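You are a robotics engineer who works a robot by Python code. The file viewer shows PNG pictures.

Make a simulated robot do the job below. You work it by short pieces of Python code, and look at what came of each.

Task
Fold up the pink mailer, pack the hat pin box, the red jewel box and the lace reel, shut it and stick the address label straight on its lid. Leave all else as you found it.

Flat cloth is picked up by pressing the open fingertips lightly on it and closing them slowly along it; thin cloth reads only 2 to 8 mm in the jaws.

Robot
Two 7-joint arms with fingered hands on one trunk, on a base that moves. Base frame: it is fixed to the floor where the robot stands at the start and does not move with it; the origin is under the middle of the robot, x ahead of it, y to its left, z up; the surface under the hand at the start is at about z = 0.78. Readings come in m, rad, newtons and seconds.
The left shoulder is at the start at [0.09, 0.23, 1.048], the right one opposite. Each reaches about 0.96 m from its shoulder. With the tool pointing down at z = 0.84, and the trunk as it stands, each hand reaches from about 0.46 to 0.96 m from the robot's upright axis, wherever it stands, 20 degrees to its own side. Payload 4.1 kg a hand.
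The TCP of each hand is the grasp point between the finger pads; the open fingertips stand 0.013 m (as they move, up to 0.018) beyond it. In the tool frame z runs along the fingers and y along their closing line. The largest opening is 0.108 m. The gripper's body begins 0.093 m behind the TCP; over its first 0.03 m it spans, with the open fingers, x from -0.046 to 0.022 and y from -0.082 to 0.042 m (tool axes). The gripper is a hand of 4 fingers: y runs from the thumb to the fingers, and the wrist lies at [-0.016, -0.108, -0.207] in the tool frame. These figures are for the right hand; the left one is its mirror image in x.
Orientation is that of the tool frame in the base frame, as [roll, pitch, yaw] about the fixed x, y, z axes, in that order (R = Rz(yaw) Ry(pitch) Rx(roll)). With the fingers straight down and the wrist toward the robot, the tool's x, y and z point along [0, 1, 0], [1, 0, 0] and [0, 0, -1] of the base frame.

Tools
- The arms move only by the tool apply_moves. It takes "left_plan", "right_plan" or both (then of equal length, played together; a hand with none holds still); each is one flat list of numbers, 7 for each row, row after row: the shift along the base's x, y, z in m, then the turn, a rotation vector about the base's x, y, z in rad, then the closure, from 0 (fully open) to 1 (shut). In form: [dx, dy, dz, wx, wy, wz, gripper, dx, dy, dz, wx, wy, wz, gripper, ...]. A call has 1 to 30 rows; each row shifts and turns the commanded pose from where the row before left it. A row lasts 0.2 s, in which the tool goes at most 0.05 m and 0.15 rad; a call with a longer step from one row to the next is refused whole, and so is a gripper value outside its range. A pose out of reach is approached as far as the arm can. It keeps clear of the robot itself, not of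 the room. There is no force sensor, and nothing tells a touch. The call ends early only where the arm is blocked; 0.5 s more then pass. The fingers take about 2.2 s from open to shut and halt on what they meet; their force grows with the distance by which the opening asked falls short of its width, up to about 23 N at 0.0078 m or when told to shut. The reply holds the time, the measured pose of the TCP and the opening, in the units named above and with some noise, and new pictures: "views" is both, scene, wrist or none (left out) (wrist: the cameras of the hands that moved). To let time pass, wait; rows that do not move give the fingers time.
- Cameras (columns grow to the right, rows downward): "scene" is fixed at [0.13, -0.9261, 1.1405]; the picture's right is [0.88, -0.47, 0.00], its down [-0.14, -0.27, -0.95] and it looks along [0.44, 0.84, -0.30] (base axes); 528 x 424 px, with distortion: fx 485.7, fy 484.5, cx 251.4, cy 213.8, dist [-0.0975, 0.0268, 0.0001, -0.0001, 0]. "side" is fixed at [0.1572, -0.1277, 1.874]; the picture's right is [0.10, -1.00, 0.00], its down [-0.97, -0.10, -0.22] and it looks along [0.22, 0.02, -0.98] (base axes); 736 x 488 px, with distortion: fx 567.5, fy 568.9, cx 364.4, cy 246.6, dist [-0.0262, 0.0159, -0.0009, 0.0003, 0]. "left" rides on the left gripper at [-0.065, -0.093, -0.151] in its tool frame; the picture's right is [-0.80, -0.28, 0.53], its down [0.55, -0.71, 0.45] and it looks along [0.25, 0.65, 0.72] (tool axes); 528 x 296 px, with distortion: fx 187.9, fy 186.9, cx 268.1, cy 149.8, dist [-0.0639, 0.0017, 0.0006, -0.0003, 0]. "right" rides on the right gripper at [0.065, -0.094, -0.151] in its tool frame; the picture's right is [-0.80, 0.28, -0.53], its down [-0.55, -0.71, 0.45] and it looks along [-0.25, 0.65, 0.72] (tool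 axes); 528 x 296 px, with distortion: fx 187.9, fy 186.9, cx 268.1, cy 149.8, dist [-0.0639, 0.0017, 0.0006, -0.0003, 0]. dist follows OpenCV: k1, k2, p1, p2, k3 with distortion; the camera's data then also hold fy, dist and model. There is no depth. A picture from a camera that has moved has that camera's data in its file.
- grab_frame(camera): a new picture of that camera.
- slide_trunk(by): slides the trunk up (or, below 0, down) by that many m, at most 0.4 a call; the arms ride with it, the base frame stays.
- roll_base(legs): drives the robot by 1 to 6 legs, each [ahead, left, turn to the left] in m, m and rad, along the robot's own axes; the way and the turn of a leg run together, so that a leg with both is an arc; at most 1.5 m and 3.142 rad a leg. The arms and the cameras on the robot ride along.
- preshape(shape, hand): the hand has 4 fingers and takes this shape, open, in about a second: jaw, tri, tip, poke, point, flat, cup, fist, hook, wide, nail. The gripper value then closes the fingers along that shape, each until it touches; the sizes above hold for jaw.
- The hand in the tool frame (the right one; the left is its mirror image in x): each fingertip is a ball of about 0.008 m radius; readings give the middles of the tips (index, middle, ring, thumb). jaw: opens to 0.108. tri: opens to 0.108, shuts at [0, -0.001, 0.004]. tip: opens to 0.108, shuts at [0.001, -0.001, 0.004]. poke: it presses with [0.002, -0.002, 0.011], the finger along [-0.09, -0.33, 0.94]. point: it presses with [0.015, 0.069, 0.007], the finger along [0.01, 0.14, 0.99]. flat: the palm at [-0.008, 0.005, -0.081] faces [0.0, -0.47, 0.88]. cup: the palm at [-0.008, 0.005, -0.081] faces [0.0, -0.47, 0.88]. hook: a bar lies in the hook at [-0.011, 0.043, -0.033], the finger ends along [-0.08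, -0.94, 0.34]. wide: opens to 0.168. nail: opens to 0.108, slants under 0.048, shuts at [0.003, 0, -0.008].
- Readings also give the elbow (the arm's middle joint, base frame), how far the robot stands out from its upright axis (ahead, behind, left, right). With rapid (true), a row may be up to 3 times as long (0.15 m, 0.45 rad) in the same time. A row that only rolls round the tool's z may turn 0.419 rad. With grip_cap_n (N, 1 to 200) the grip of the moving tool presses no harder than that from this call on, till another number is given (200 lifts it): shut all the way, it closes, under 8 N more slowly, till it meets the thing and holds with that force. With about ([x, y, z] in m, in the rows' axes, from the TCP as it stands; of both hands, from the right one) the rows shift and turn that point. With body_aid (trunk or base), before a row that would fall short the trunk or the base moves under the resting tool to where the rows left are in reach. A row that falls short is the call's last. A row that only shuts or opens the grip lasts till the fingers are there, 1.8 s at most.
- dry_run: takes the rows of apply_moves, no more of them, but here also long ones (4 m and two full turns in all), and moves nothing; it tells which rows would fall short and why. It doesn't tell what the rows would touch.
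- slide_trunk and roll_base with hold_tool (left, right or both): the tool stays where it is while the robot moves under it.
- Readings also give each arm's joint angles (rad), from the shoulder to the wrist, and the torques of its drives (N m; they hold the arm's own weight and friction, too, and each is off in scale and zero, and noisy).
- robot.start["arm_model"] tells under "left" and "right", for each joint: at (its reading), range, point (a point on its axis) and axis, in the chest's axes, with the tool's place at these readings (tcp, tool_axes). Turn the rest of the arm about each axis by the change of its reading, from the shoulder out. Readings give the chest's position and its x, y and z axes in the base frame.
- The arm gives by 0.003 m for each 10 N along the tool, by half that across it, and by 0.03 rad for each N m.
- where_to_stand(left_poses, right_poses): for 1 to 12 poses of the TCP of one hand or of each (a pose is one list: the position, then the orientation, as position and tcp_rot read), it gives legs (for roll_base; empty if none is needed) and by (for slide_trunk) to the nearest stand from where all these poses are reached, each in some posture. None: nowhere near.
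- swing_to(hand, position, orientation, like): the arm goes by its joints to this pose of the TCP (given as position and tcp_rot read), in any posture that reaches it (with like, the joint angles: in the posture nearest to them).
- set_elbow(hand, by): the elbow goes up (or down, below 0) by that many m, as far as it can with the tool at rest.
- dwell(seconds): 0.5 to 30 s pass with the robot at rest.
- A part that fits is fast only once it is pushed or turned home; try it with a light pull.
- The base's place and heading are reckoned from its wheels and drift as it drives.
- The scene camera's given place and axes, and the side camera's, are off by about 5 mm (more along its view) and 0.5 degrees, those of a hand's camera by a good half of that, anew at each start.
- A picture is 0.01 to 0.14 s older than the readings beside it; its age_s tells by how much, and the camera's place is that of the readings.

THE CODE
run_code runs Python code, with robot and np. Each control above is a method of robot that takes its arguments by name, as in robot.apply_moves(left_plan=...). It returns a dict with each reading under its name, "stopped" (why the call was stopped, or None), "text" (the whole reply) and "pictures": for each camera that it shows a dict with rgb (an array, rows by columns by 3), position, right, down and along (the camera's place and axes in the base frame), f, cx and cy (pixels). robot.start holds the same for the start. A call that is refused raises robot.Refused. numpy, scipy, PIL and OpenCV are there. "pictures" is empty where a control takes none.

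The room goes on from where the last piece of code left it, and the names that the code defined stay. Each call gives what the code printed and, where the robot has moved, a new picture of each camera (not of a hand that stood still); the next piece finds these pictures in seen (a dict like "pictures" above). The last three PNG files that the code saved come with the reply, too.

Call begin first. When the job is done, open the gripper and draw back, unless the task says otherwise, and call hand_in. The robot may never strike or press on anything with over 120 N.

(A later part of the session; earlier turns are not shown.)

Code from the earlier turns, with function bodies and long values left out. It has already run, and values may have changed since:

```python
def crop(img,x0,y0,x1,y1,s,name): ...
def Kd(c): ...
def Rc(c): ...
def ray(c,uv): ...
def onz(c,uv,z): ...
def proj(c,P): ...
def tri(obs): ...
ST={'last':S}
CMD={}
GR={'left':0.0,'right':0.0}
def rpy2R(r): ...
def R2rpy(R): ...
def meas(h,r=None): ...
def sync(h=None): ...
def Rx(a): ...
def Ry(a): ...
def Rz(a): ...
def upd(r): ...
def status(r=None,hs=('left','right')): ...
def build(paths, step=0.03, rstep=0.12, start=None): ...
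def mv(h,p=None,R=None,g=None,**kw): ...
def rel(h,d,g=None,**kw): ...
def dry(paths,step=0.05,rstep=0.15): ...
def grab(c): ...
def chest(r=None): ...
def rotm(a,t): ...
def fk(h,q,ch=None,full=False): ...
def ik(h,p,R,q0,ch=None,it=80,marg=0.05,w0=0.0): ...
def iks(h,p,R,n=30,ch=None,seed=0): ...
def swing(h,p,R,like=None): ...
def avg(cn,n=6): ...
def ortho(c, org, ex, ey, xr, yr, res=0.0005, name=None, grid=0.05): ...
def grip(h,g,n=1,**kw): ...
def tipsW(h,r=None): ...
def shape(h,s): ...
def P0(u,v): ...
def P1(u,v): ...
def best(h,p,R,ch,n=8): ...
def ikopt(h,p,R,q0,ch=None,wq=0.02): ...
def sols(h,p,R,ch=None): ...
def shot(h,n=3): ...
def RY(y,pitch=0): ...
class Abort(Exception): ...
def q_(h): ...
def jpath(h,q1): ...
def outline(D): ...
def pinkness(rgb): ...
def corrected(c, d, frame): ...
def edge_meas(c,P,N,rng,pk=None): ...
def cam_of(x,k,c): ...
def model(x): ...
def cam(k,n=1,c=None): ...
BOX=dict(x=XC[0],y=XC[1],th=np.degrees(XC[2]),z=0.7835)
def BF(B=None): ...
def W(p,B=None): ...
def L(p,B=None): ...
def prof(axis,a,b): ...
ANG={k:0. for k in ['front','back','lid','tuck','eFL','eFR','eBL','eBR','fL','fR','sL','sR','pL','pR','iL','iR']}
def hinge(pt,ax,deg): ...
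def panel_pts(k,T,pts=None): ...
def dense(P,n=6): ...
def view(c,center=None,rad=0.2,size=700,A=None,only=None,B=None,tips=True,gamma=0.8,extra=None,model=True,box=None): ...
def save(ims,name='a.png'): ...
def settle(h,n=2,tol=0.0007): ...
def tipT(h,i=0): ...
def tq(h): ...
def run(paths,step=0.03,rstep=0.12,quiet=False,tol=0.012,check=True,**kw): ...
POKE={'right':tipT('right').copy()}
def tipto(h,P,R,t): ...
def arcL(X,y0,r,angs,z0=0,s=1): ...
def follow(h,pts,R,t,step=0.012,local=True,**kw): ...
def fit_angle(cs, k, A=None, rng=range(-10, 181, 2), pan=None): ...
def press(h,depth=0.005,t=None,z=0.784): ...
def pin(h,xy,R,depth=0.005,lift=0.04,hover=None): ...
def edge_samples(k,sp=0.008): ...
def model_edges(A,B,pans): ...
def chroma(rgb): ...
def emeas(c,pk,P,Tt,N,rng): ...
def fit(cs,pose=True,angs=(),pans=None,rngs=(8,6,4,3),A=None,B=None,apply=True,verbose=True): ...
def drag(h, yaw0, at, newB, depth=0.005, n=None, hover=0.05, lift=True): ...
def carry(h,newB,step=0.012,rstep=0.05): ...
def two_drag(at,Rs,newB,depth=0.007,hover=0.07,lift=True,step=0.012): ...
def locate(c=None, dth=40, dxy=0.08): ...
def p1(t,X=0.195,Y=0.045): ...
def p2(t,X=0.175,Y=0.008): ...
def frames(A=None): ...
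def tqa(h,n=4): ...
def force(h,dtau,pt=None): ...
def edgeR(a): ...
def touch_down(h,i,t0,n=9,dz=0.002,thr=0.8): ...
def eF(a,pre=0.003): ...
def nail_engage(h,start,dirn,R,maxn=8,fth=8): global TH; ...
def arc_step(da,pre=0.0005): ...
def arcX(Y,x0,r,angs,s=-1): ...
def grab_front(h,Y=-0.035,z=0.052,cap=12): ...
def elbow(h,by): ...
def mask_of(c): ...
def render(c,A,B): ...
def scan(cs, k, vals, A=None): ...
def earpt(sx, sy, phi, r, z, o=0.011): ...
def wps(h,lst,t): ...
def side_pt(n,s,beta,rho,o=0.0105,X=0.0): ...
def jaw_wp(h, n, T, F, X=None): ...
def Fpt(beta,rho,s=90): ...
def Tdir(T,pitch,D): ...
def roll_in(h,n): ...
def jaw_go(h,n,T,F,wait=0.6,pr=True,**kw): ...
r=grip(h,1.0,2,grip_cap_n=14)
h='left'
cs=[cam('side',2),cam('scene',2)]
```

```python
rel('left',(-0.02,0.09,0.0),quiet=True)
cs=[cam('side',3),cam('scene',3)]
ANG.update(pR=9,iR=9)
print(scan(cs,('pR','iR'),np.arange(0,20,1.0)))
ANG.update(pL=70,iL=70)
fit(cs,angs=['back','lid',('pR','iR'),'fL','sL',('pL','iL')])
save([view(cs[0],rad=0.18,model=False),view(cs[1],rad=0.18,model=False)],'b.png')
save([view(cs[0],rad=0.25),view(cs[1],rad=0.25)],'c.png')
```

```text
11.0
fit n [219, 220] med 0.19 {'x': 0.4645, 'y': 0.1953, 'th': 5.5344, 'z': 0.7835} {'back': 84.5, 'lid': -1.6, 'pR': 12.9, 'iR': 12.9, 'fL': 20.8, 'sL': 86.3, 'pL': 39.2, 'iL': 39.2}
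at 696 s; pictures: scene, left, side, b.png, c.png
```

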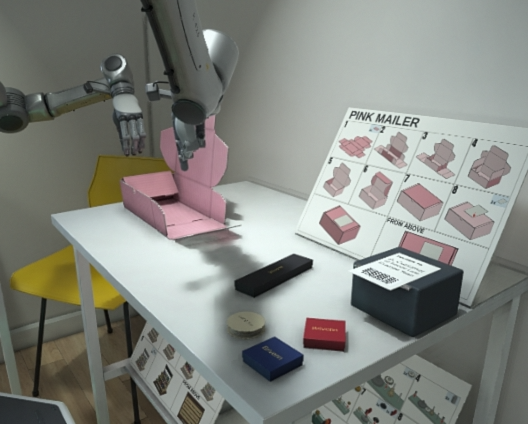

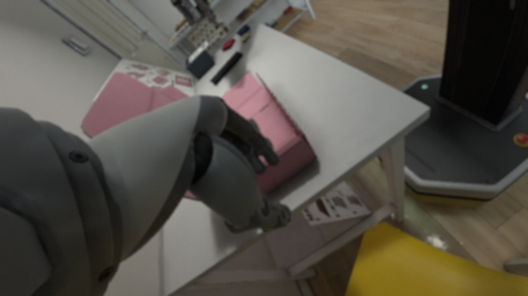

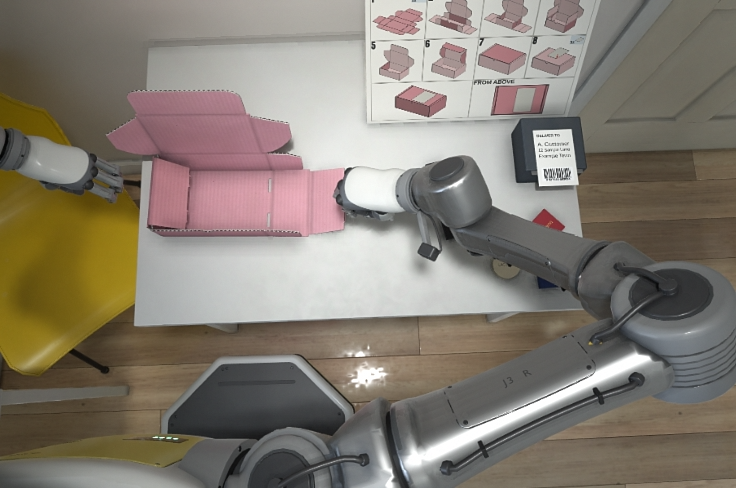

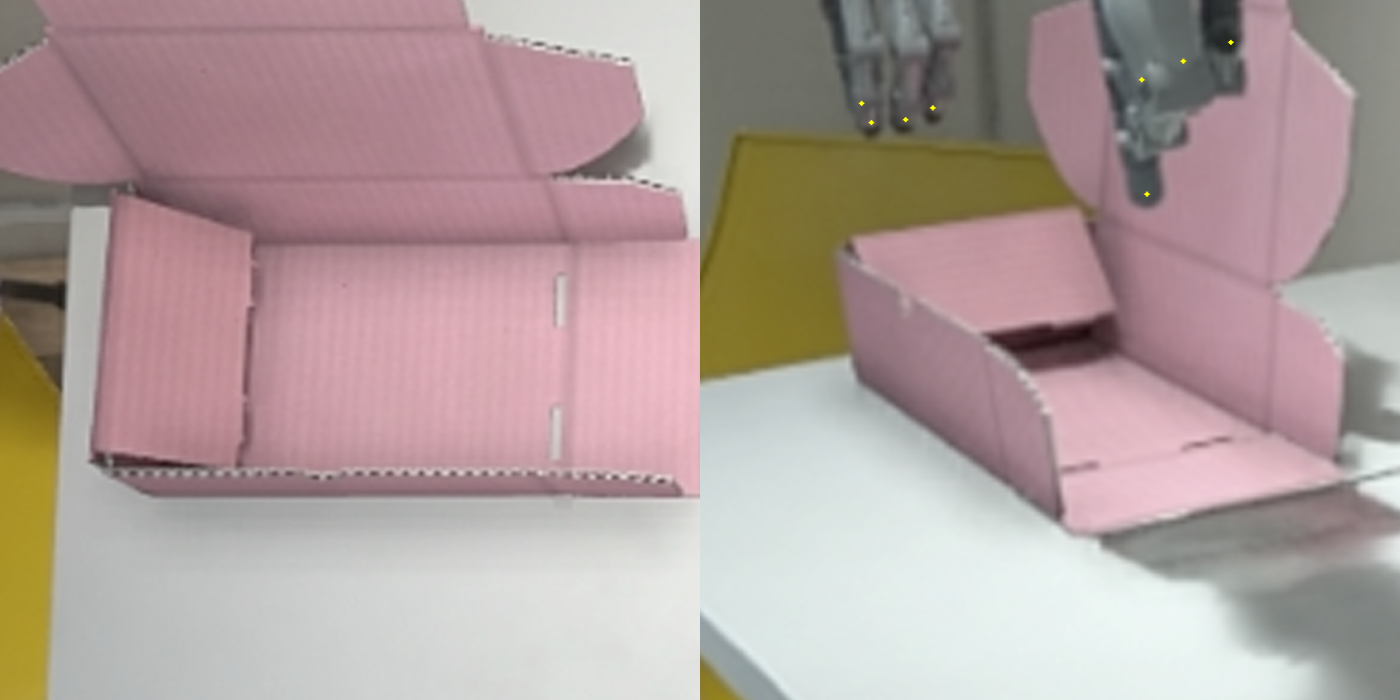

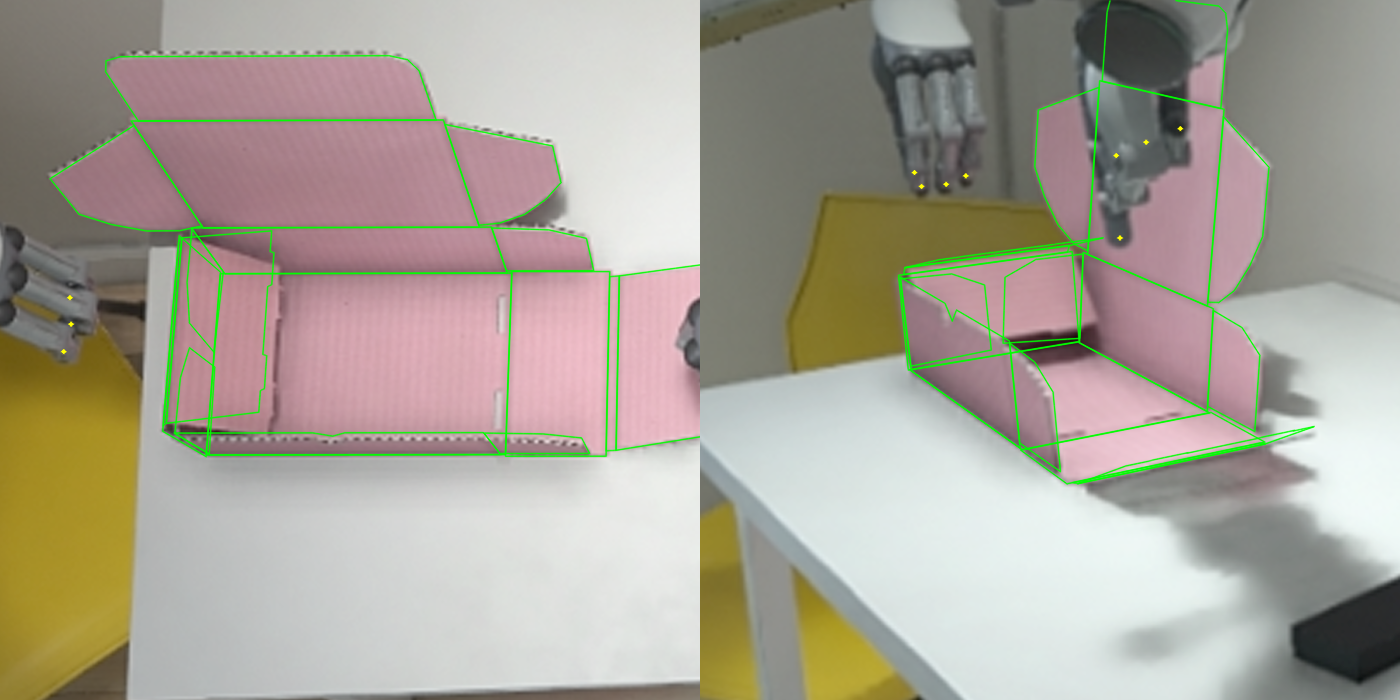

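```python
best=[]
for p0,i0 in [(50,85),(68,68),(85,50)]:
    a,b=fit(cs,pose=False,angs=['sL','pL','iL'],A=dict(pL=p0,iL=i0,sL=88),apply=False,pans=['sL','pL','iL'],rngs=(4,3,2)); best.append(a)
c=cam('right',3)
save([view(cs[0],center=W((0,0.08,0.04)),rad=0.1,A=best[0],only=['sL','pL','iL']),view(cs[1],center=W((0,0.08,0.04)),rad=0.1,A=best[0],only=['sL','pL','iL'])],'b.png')
save([view(c,center=W((0,0.08,0.04)),rad=0.12,model=False),view(cs[1],center=W((0,0.08,0.04)),rad=0.1,model=False)],'c.png')
```

```text
fit n [54, 44] med 0.19 {'x': 0.4645, 'y': 0.1953, 'th': 5.5344, 'z': 0.7835} {'sL': 86.3, 'pL': 36.0, 'iL': 98.2}
fit n [52, 43] med 0.16 {'x': 0.4645, 'y': 0.1953, 'th': 5.5344, 'z': 0.7835} {'sL': 86.4, 'pL': 38.6, 'iL': 95.3}
fit n [51, 43] med 0.14 {'x': 0.4645, 'y': 0.1953, 'th': 5.5344, 'z': 0.7835} {'sL': 86.4, 'pL': 39.6, 'iL': 95.0}
at 696 s; pictures: b.png, c.png
```

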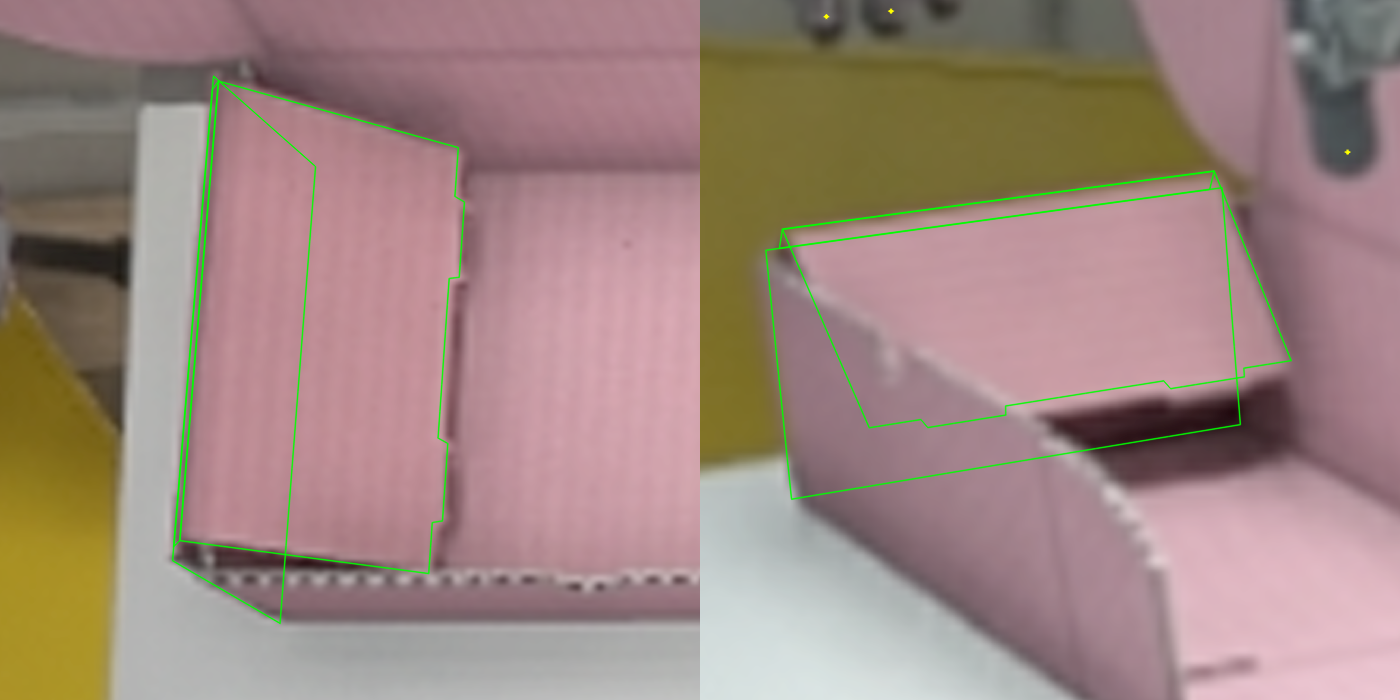

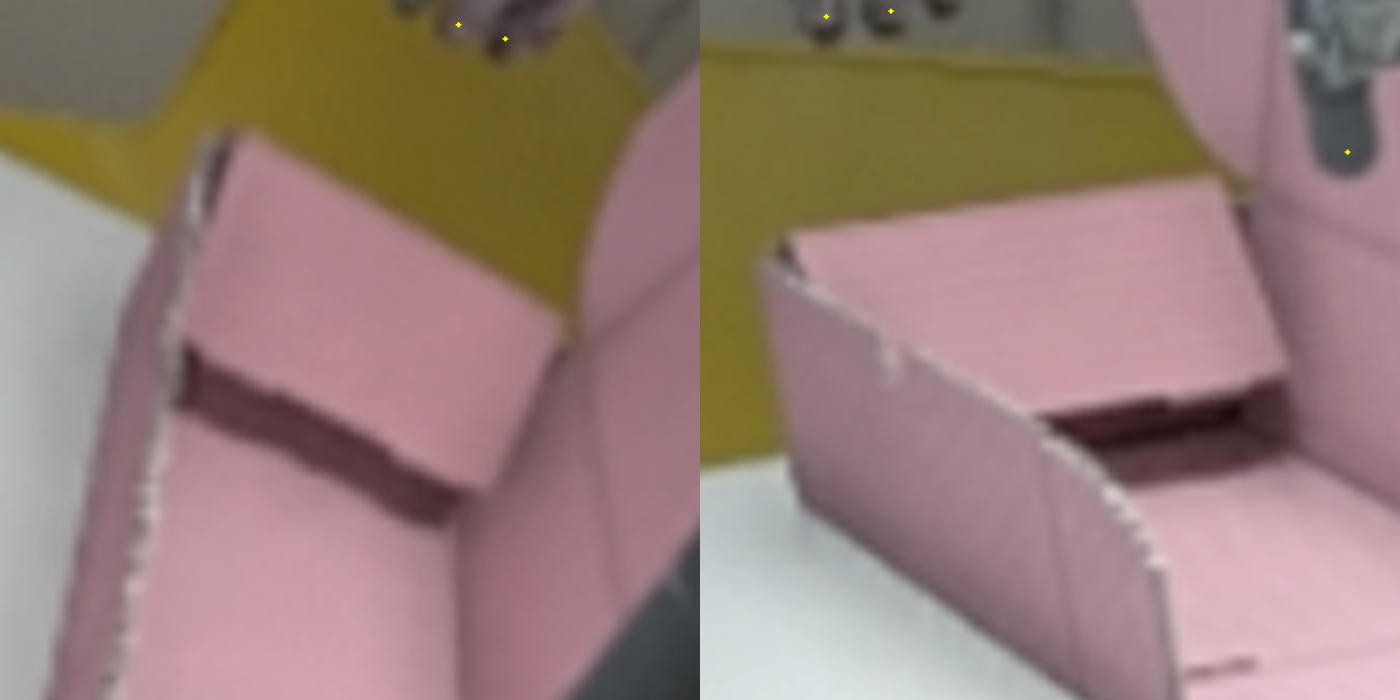

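```python
ANG.update(sL=86.4,pL=39,iL=95)
h='right'; R=RY(BOX['th']+80,-15)
run({h:[(tipto(h,W((-0.015,-0.046,0.13)),R,POKE[h]),R)]},quiet=True)
pin(h,(-0.015,-0.046),R,depth=0.009,lift=0.0,hover=0.06)
h='left'
print(Fpt(140,.053), side_pt('L',86,134,0.053,0.0095))
T=frames(); print(panel_pts('iL',T,[(0,0.189+r,-0.0095) for r in (0.03,0.04,0.053,0.07)]))
run({h:[jaw_wp(h,'L',(0.03,0.12),(-0.07,0.13))]},step=0.025); settle(h)
c=cam('right',3); cs=[cam('side',2),cam('scene',2)]
save([view(c,center=W((0,0.08,0.04)),rad=0.12,model=False),view(cs[0],rad=0.2)],'c.png')
```

```text
pin right tip local [-0.0142 -0.0471  0.006 ] bend [ 0.3 -1.7 -0.2] zerr 8.4
[-0.0484  0.0409] [0.     0.0604 0.0492]
[[0.     0.0799 0.0666]
 [0.     0.0723 0.0601]
 [0.     0.0624 0.0517]
 [0.     0.0495 0.0406]]
left p [0.4462 0.2855 0.908 ] err [-1.8  2.4 -3.5] rerr [-0.2 -0.  -0.1] w 0.0797 jaw q [ 0.55  0.48 -0.38  1.55 -1.82  1.48  2.11]
at 707 s; pictures: scene, right, left, side, c.png
```

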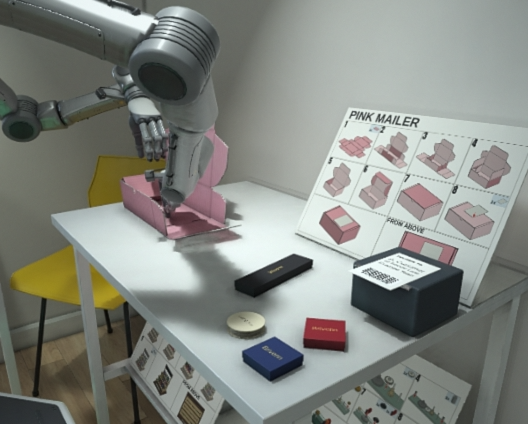

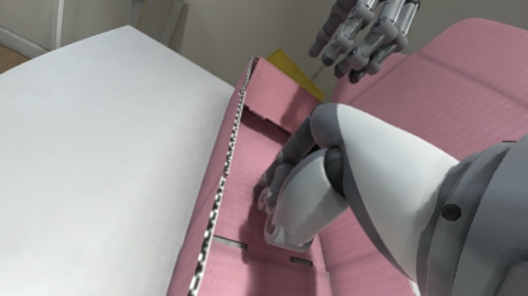

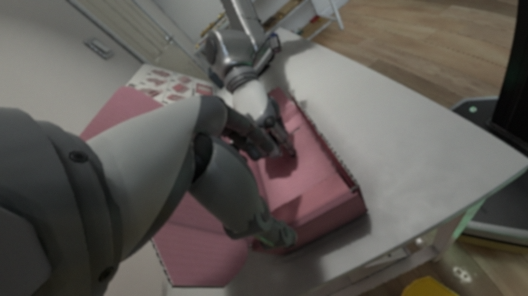

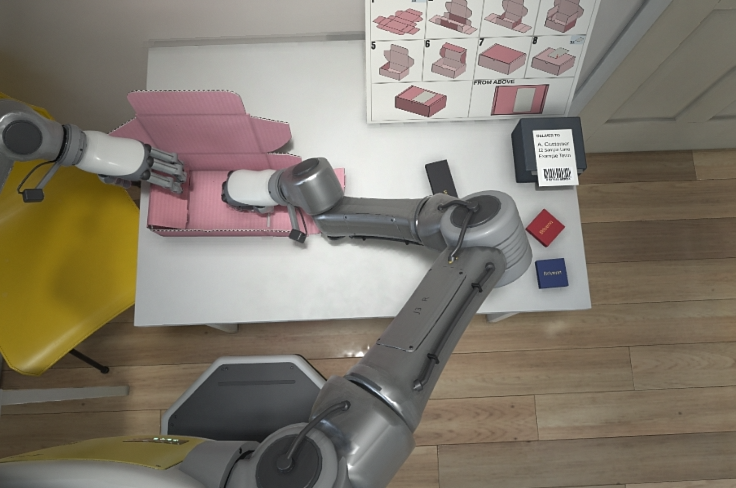

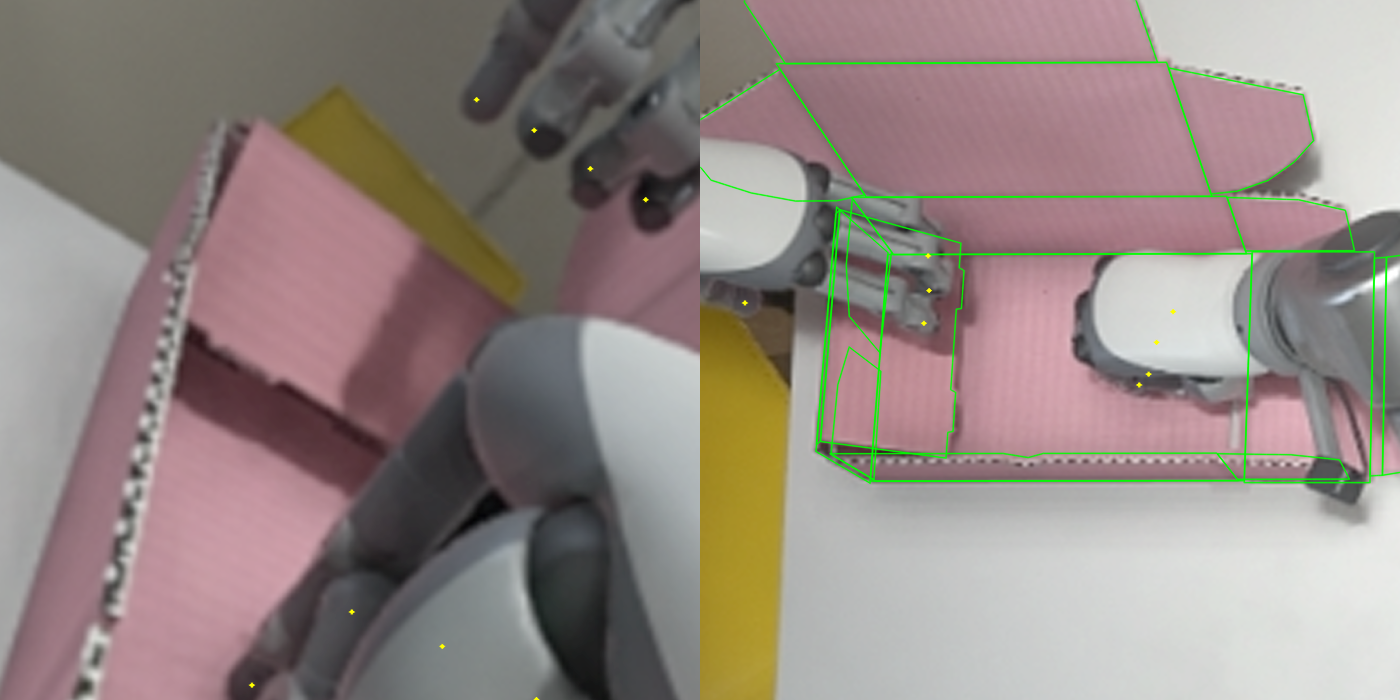

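```python
h='left';n='L'
run({h:[jaw_wp(h,n,(0.022,0.06),(-0.056,0.07))]},step=0.015,quiet=True); settle(h)
jaw_go(h,n,(0.013,0.04),(-0.048,0.048))
jaw_go(h,n,(0.012,0.03),(-0.04,0.036))
jaw_go(h,n,(0.0115,0.025),(-0.029,0.027))
jaw_go(h,n,(0.011,0.022),(-0.0195,0.022))
c=cam('right',3); cs=[cam('side',2),cam('scene',2)]
save([view(c,center=W((0,0.09,0.04)),rad=0.1,model=False,tips=False),view(cs[0],center=W((0,0.09,0.04)),rad=0.1,model=False)],'c.png')
c=cam('left',3)
save([view(c,center=W((-0.04,0.1,0.04)),rad=0.08,model=False,tips=False,gamma=0.6)],'b.png')
```

```text
w 0.0471 u [-0.0483 -0.0483 -0.0477  0.0148] z [0.0459 0.0466 0.0508 0.039 ] want [-0.048  0.048] [0.013 0.04 ]
w 0.0321 u [-0.0345 -0.0362 -0.0328  0.009 ] z [0.0342 0.0343 0.0371 0.0311] want [-0.04   0.036] [0.012 0.03 ]
w 0.0215 u [-0.0268 -0.0272 -0.0254  0.0102] z [0.0285 0.0284 0.0321 0.0277] want [-0.029  0.027] [0.0115 0.025 ]
w 0.0159 u [-0.0149 -0.0184 -0.0174  0.0073] z [0.0231 0.0235 0.0277 0.0251] want [-0.0195  0.022 ] [0.011 0.022]
at 716 s; pictures: scene, left, side, c.png, b.png
```

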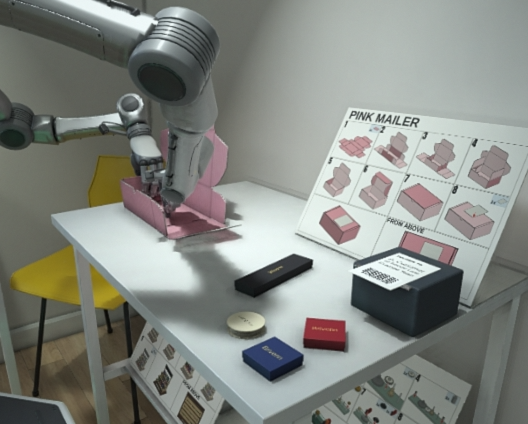

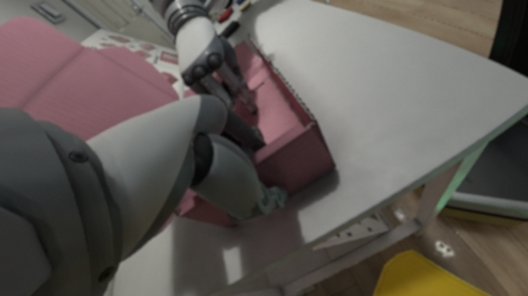

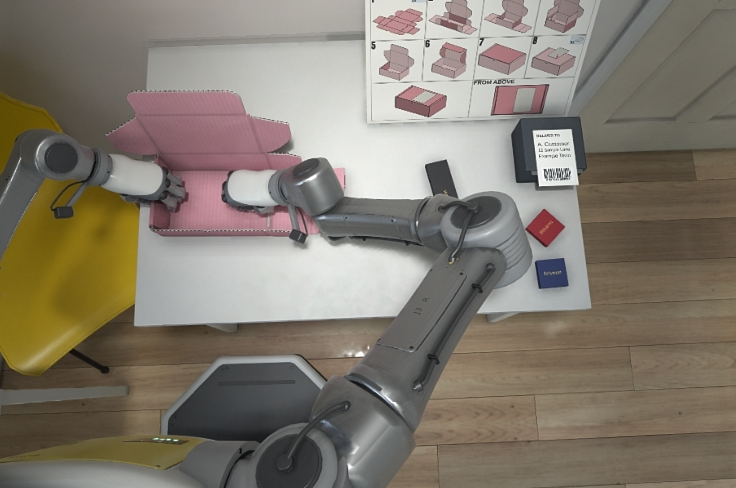

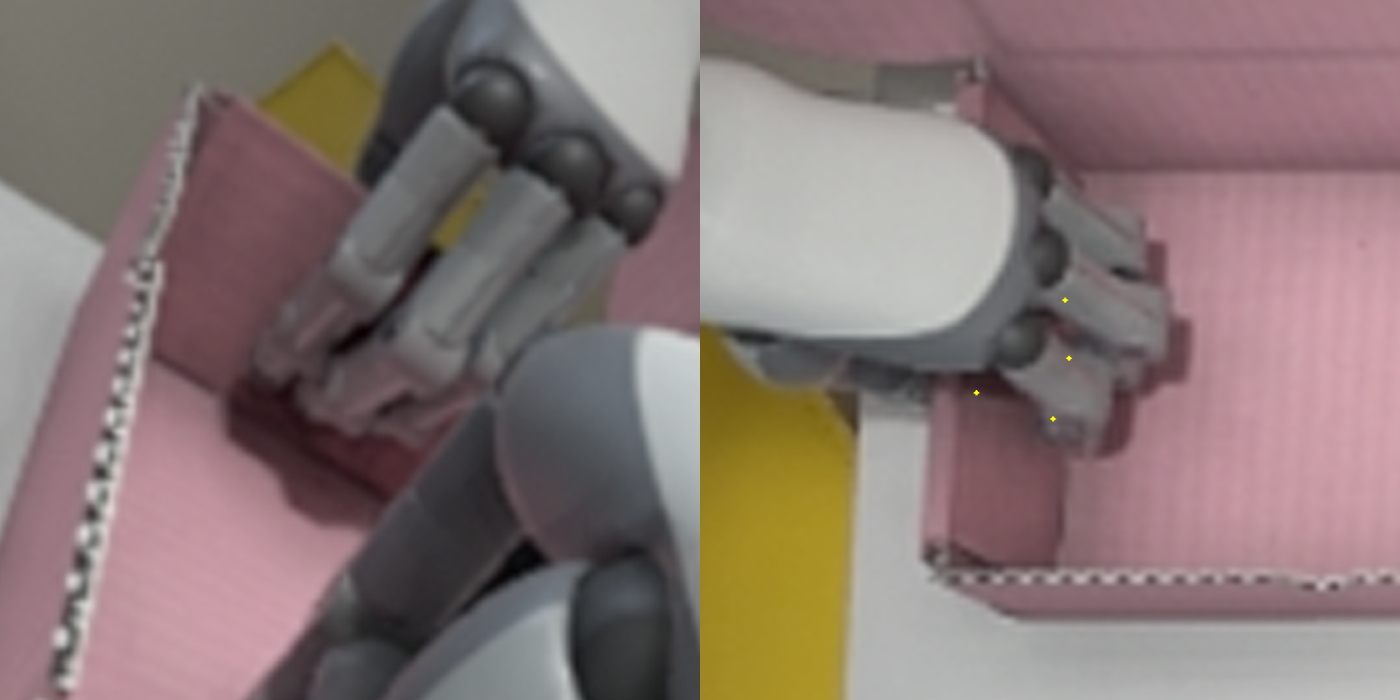

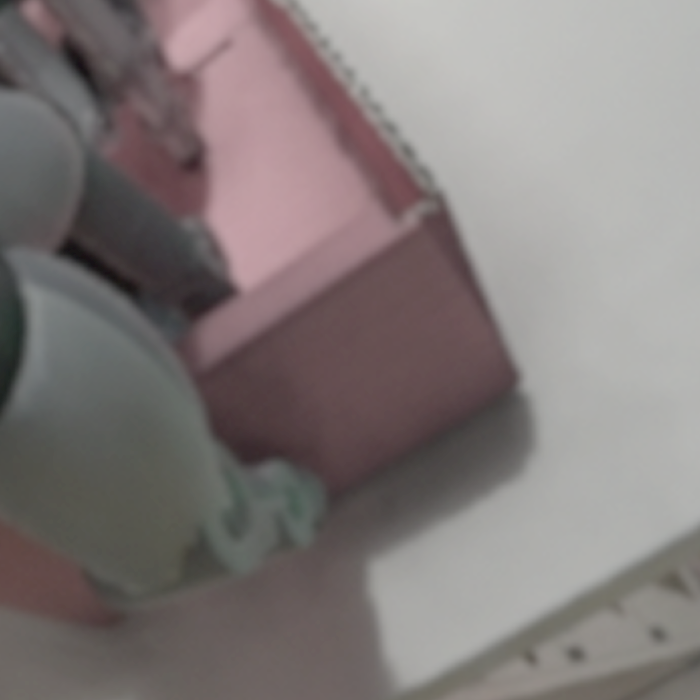

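```python
cr=cam('right',4); cl=cam('left',4); cs=[cam('side',3),cam('scene',3)]
A=dict(sL=90,pL=90,iL=90)
on=['sL','pL','iL','front']
save([view(cr,center=W((-0.04,0.1,0.04)),rad=0.06,A=A,only=on,tips=False),view(cr,center=W((-0.04,0.1,0.04)),rad=0.06,model=False,tips=False)],'a.png')
save([view(cl,center=W((-0.05,0.1,0.06)),rad=0.04,A=A,only=on,tips=False,gamma=0.6),view(cl,center=W((-0.05,0.1,0.06)),rad=0.04,model=False,tips=False,gamma=0.6)],'b.png')
save([view(cs[0],center=W((-0.04,0.1,0.04)),rad=0.06,A=A,only=on,tips=False),view(cs[1],center=W((-0.04,0.1,0.06)),rad=0.06,A=A,only=on,tips=False)],'c.png')
print(L(tipsW('left')))
```

```text
[[-0.0153  0.0938  0.0231]
 [ 0.0029  0.0903  0.0235]
 [ 0.0192  0.0913  0.0277]
 [-0.008   0.116   0.0251]]
at 716 s; pictures: a.png, b.png, c.png
```

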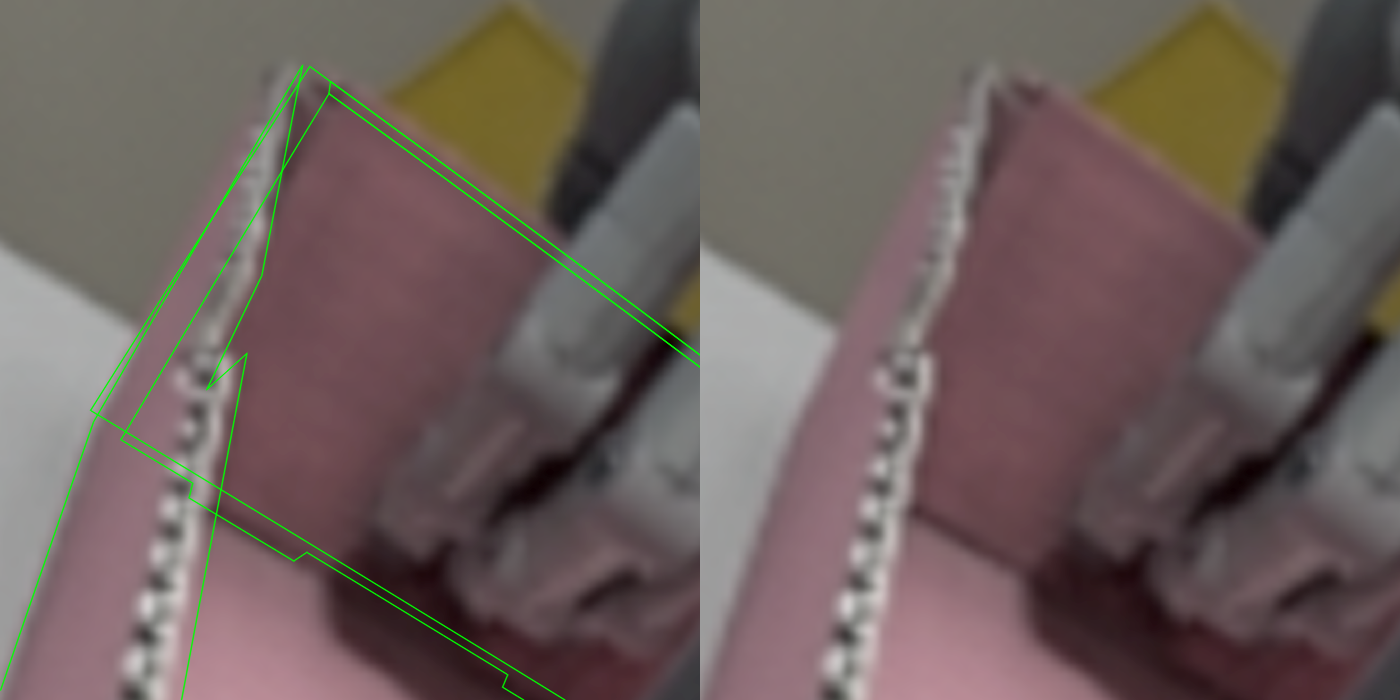

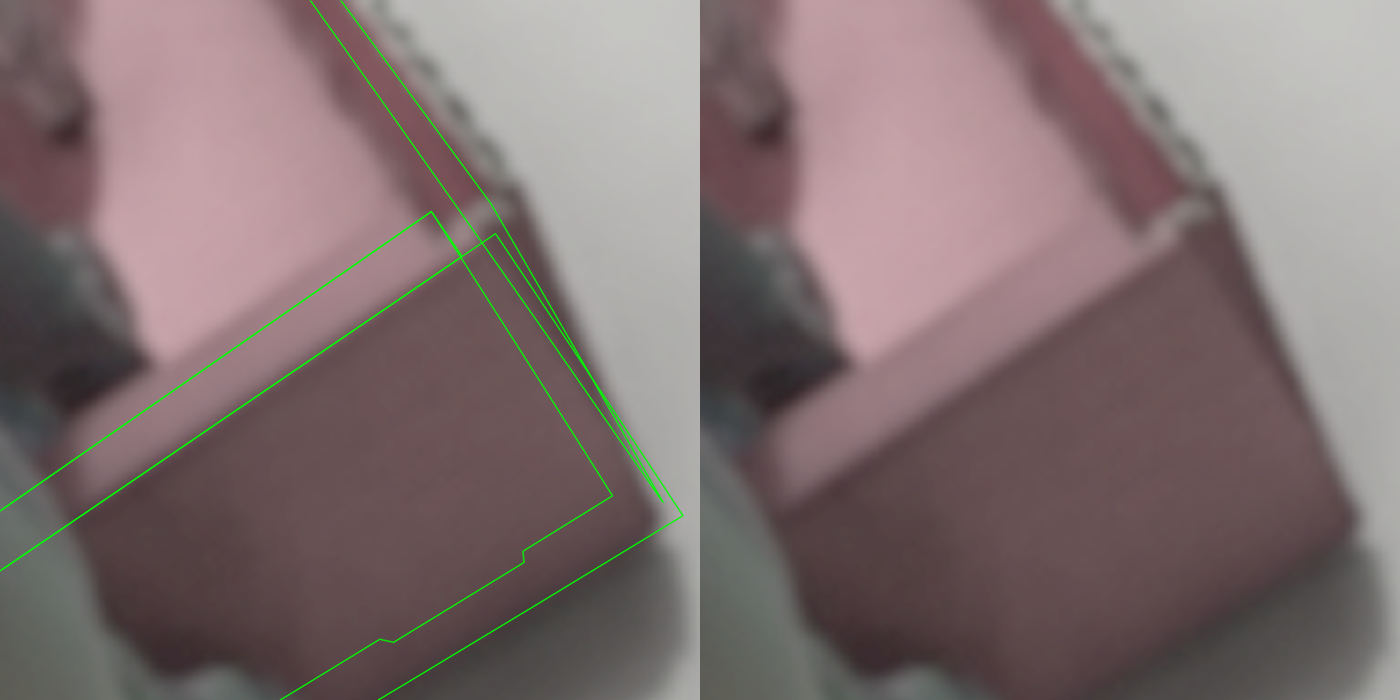

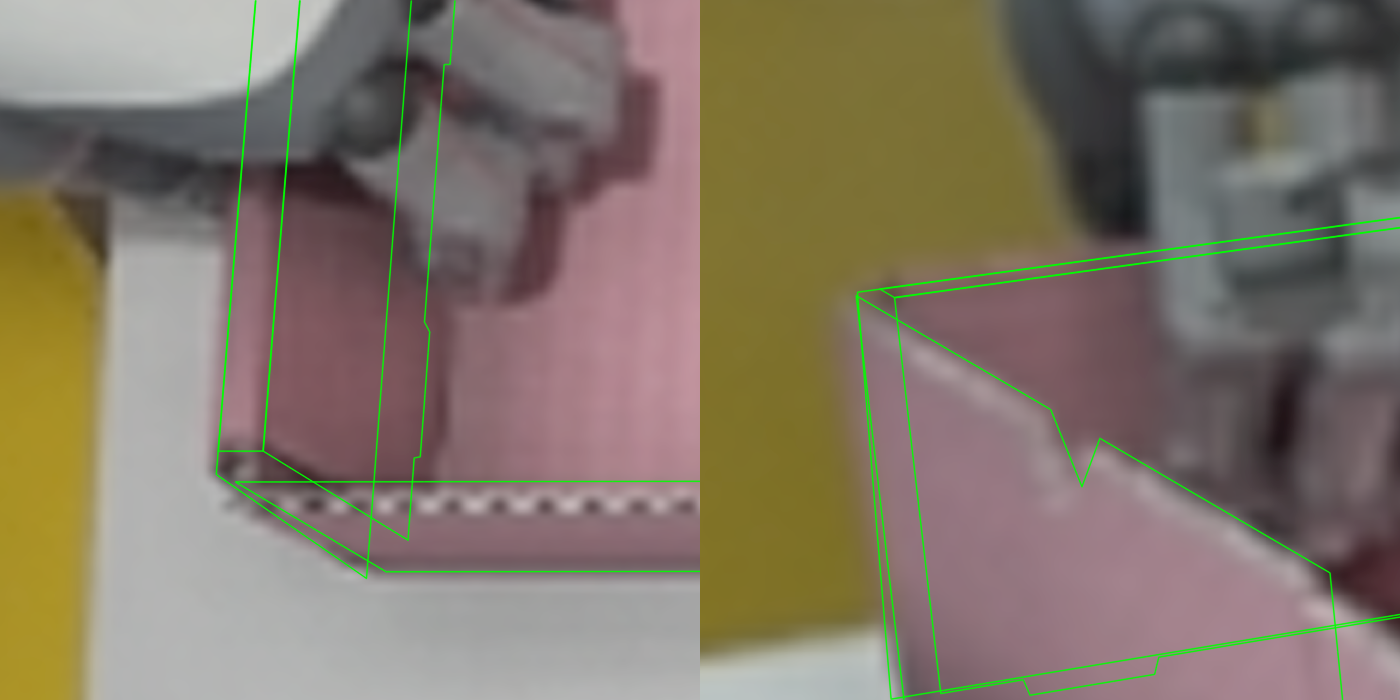

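```python
h='left'
r=grip(h,1.0,2,grip_cap_n=10); print('w',r[h+'_grip_width']); print(L(tipsW(h)))
cr1=cam('right',4); sc1=cam('scene',3)
rel(h,(0,0,-0.004),step=0.002); upd(robot.dwell(seconds=0.5)); print('w',ST['last'][h+'_grip_width']); print(L(tipsW(h)))
cr2=cam('right',4); sc2=cam('scene',3); sd=cam('side',3)
save([view(c,center=W((-0.04,0.1,0.04)),rad=0.06,model=False,tips=False) for c in (cr1,cr2)],'a.png')
save([view(c,center=W((-0.04,0.1,0.06)),rad=0.06,A=A,only=on,tips=False) for c in (sc1,sc2)],'b.png')
save([view(sd,center=W((-0.04,0.1,0.04)),rad=0.06,A=A,only=on,tips=False),view(sd,center=W((-0.04,0.1,0.04)),rad=0.06,model=False,tips=False)],'c.png')
```

```text
w 0.0114
[[-0.0156  0.0942  0.0228]
 [ 0.0031  0.0937  0.0239]
 [ 0.0191  0.0925  0.0276]
 [-0.0083  0.1157  0.0256]]
left p [0.4458 0.2986 0.8098] err [-0.7  0.1  5.3] rerr [-0.3  0.  -0.2] w 0.0101 jaw q [ 0.5   0.45 -0.46  1.39 -1.93  1.38  1.96]
w 0.01
[[-0.0164  0.095   0.024 ]
 [ 0.0019  0.0933  0.0235]
 [ 0.0179  0.0922  0.0272]
 [-0.0097  0.1154  0.0238]]
at 718 s; pictures: scene, left, side, a.png, b.png, c.png
```

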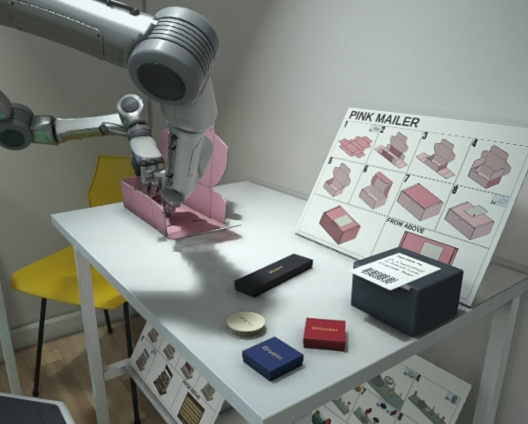

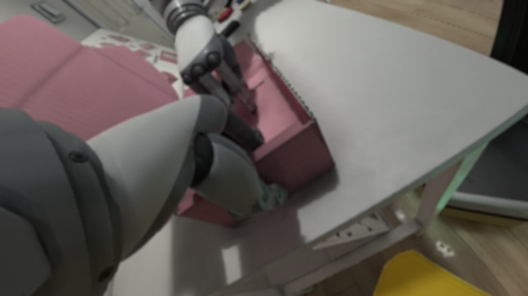

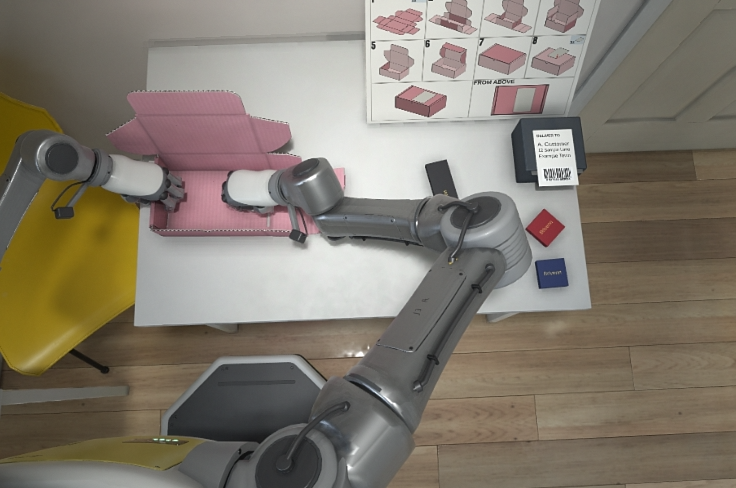

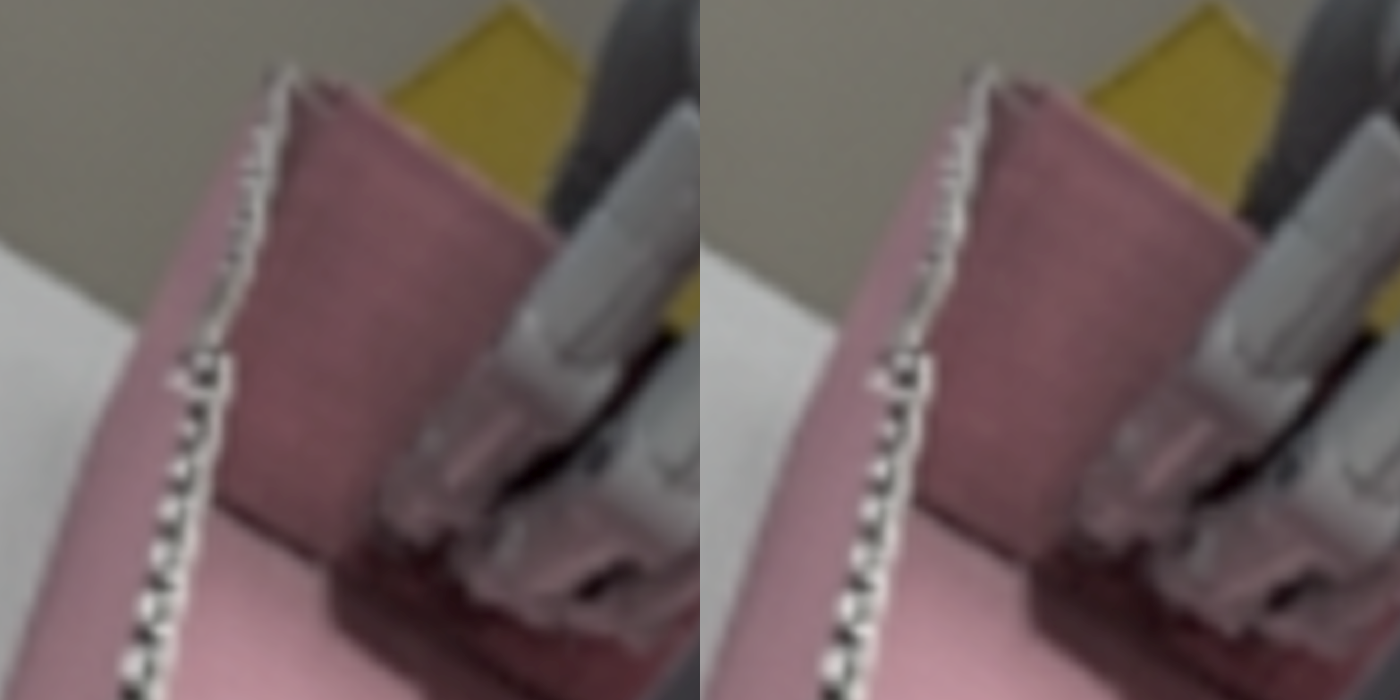

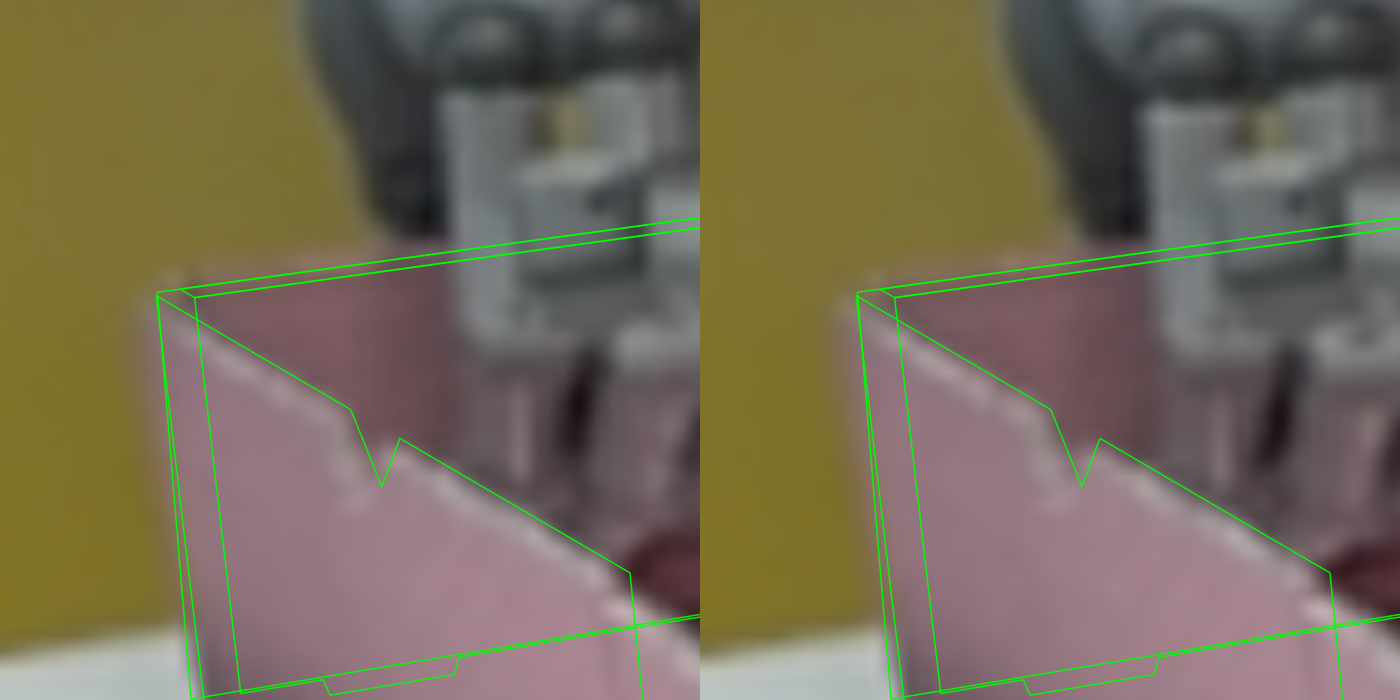

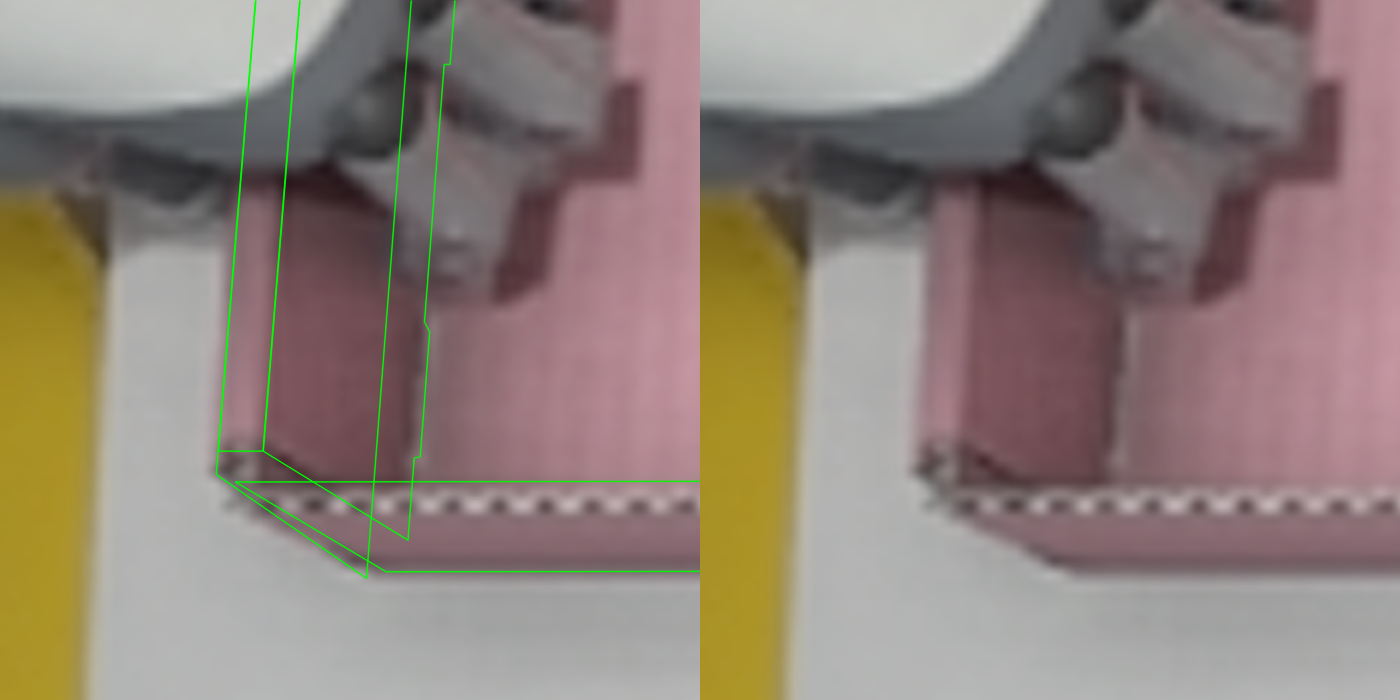

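```python
h='left'
upd(robot.apply_moves(left_plan=[0,0,0,0,0,0,0.89, 0,0,0,0,0,0,0.86, 0,0,0,0,0,0,0.82,0,0,0,0,0,0,0.76],grip_cap_n=200)); GR[h]=0.76
upd(robot.dwell(seconds=0.6))
cr1=cam('right',4); sd1=cam('side',3); print(L(tipsW(h)))
grip(h,0.55); upd(robot.dwell(seconds=1.0))
cr2=cam('right',4); sd2=cam('side',3)
save([view(c,center=W((-0.04,0.1,0.04)),rad=0.06,model=False,tips=False) for c in (cr1,cr2)],'a.png')
save([view(c,center=W((-0.04,0.1,0.04)),rad=0.06,model=False,tips=False) for c in (sd1,sd2)],'c.png')
```

```text
[[-0.0167  0.083   0.0173]
 [ 0.0007  0.0828  0.0171]
 [ 0.0187  0.0827  0.0212]
 [-0.0077  0.1249  0.0182]]
at 723 s; pictures: scene, left, side, a.png, c.png
```

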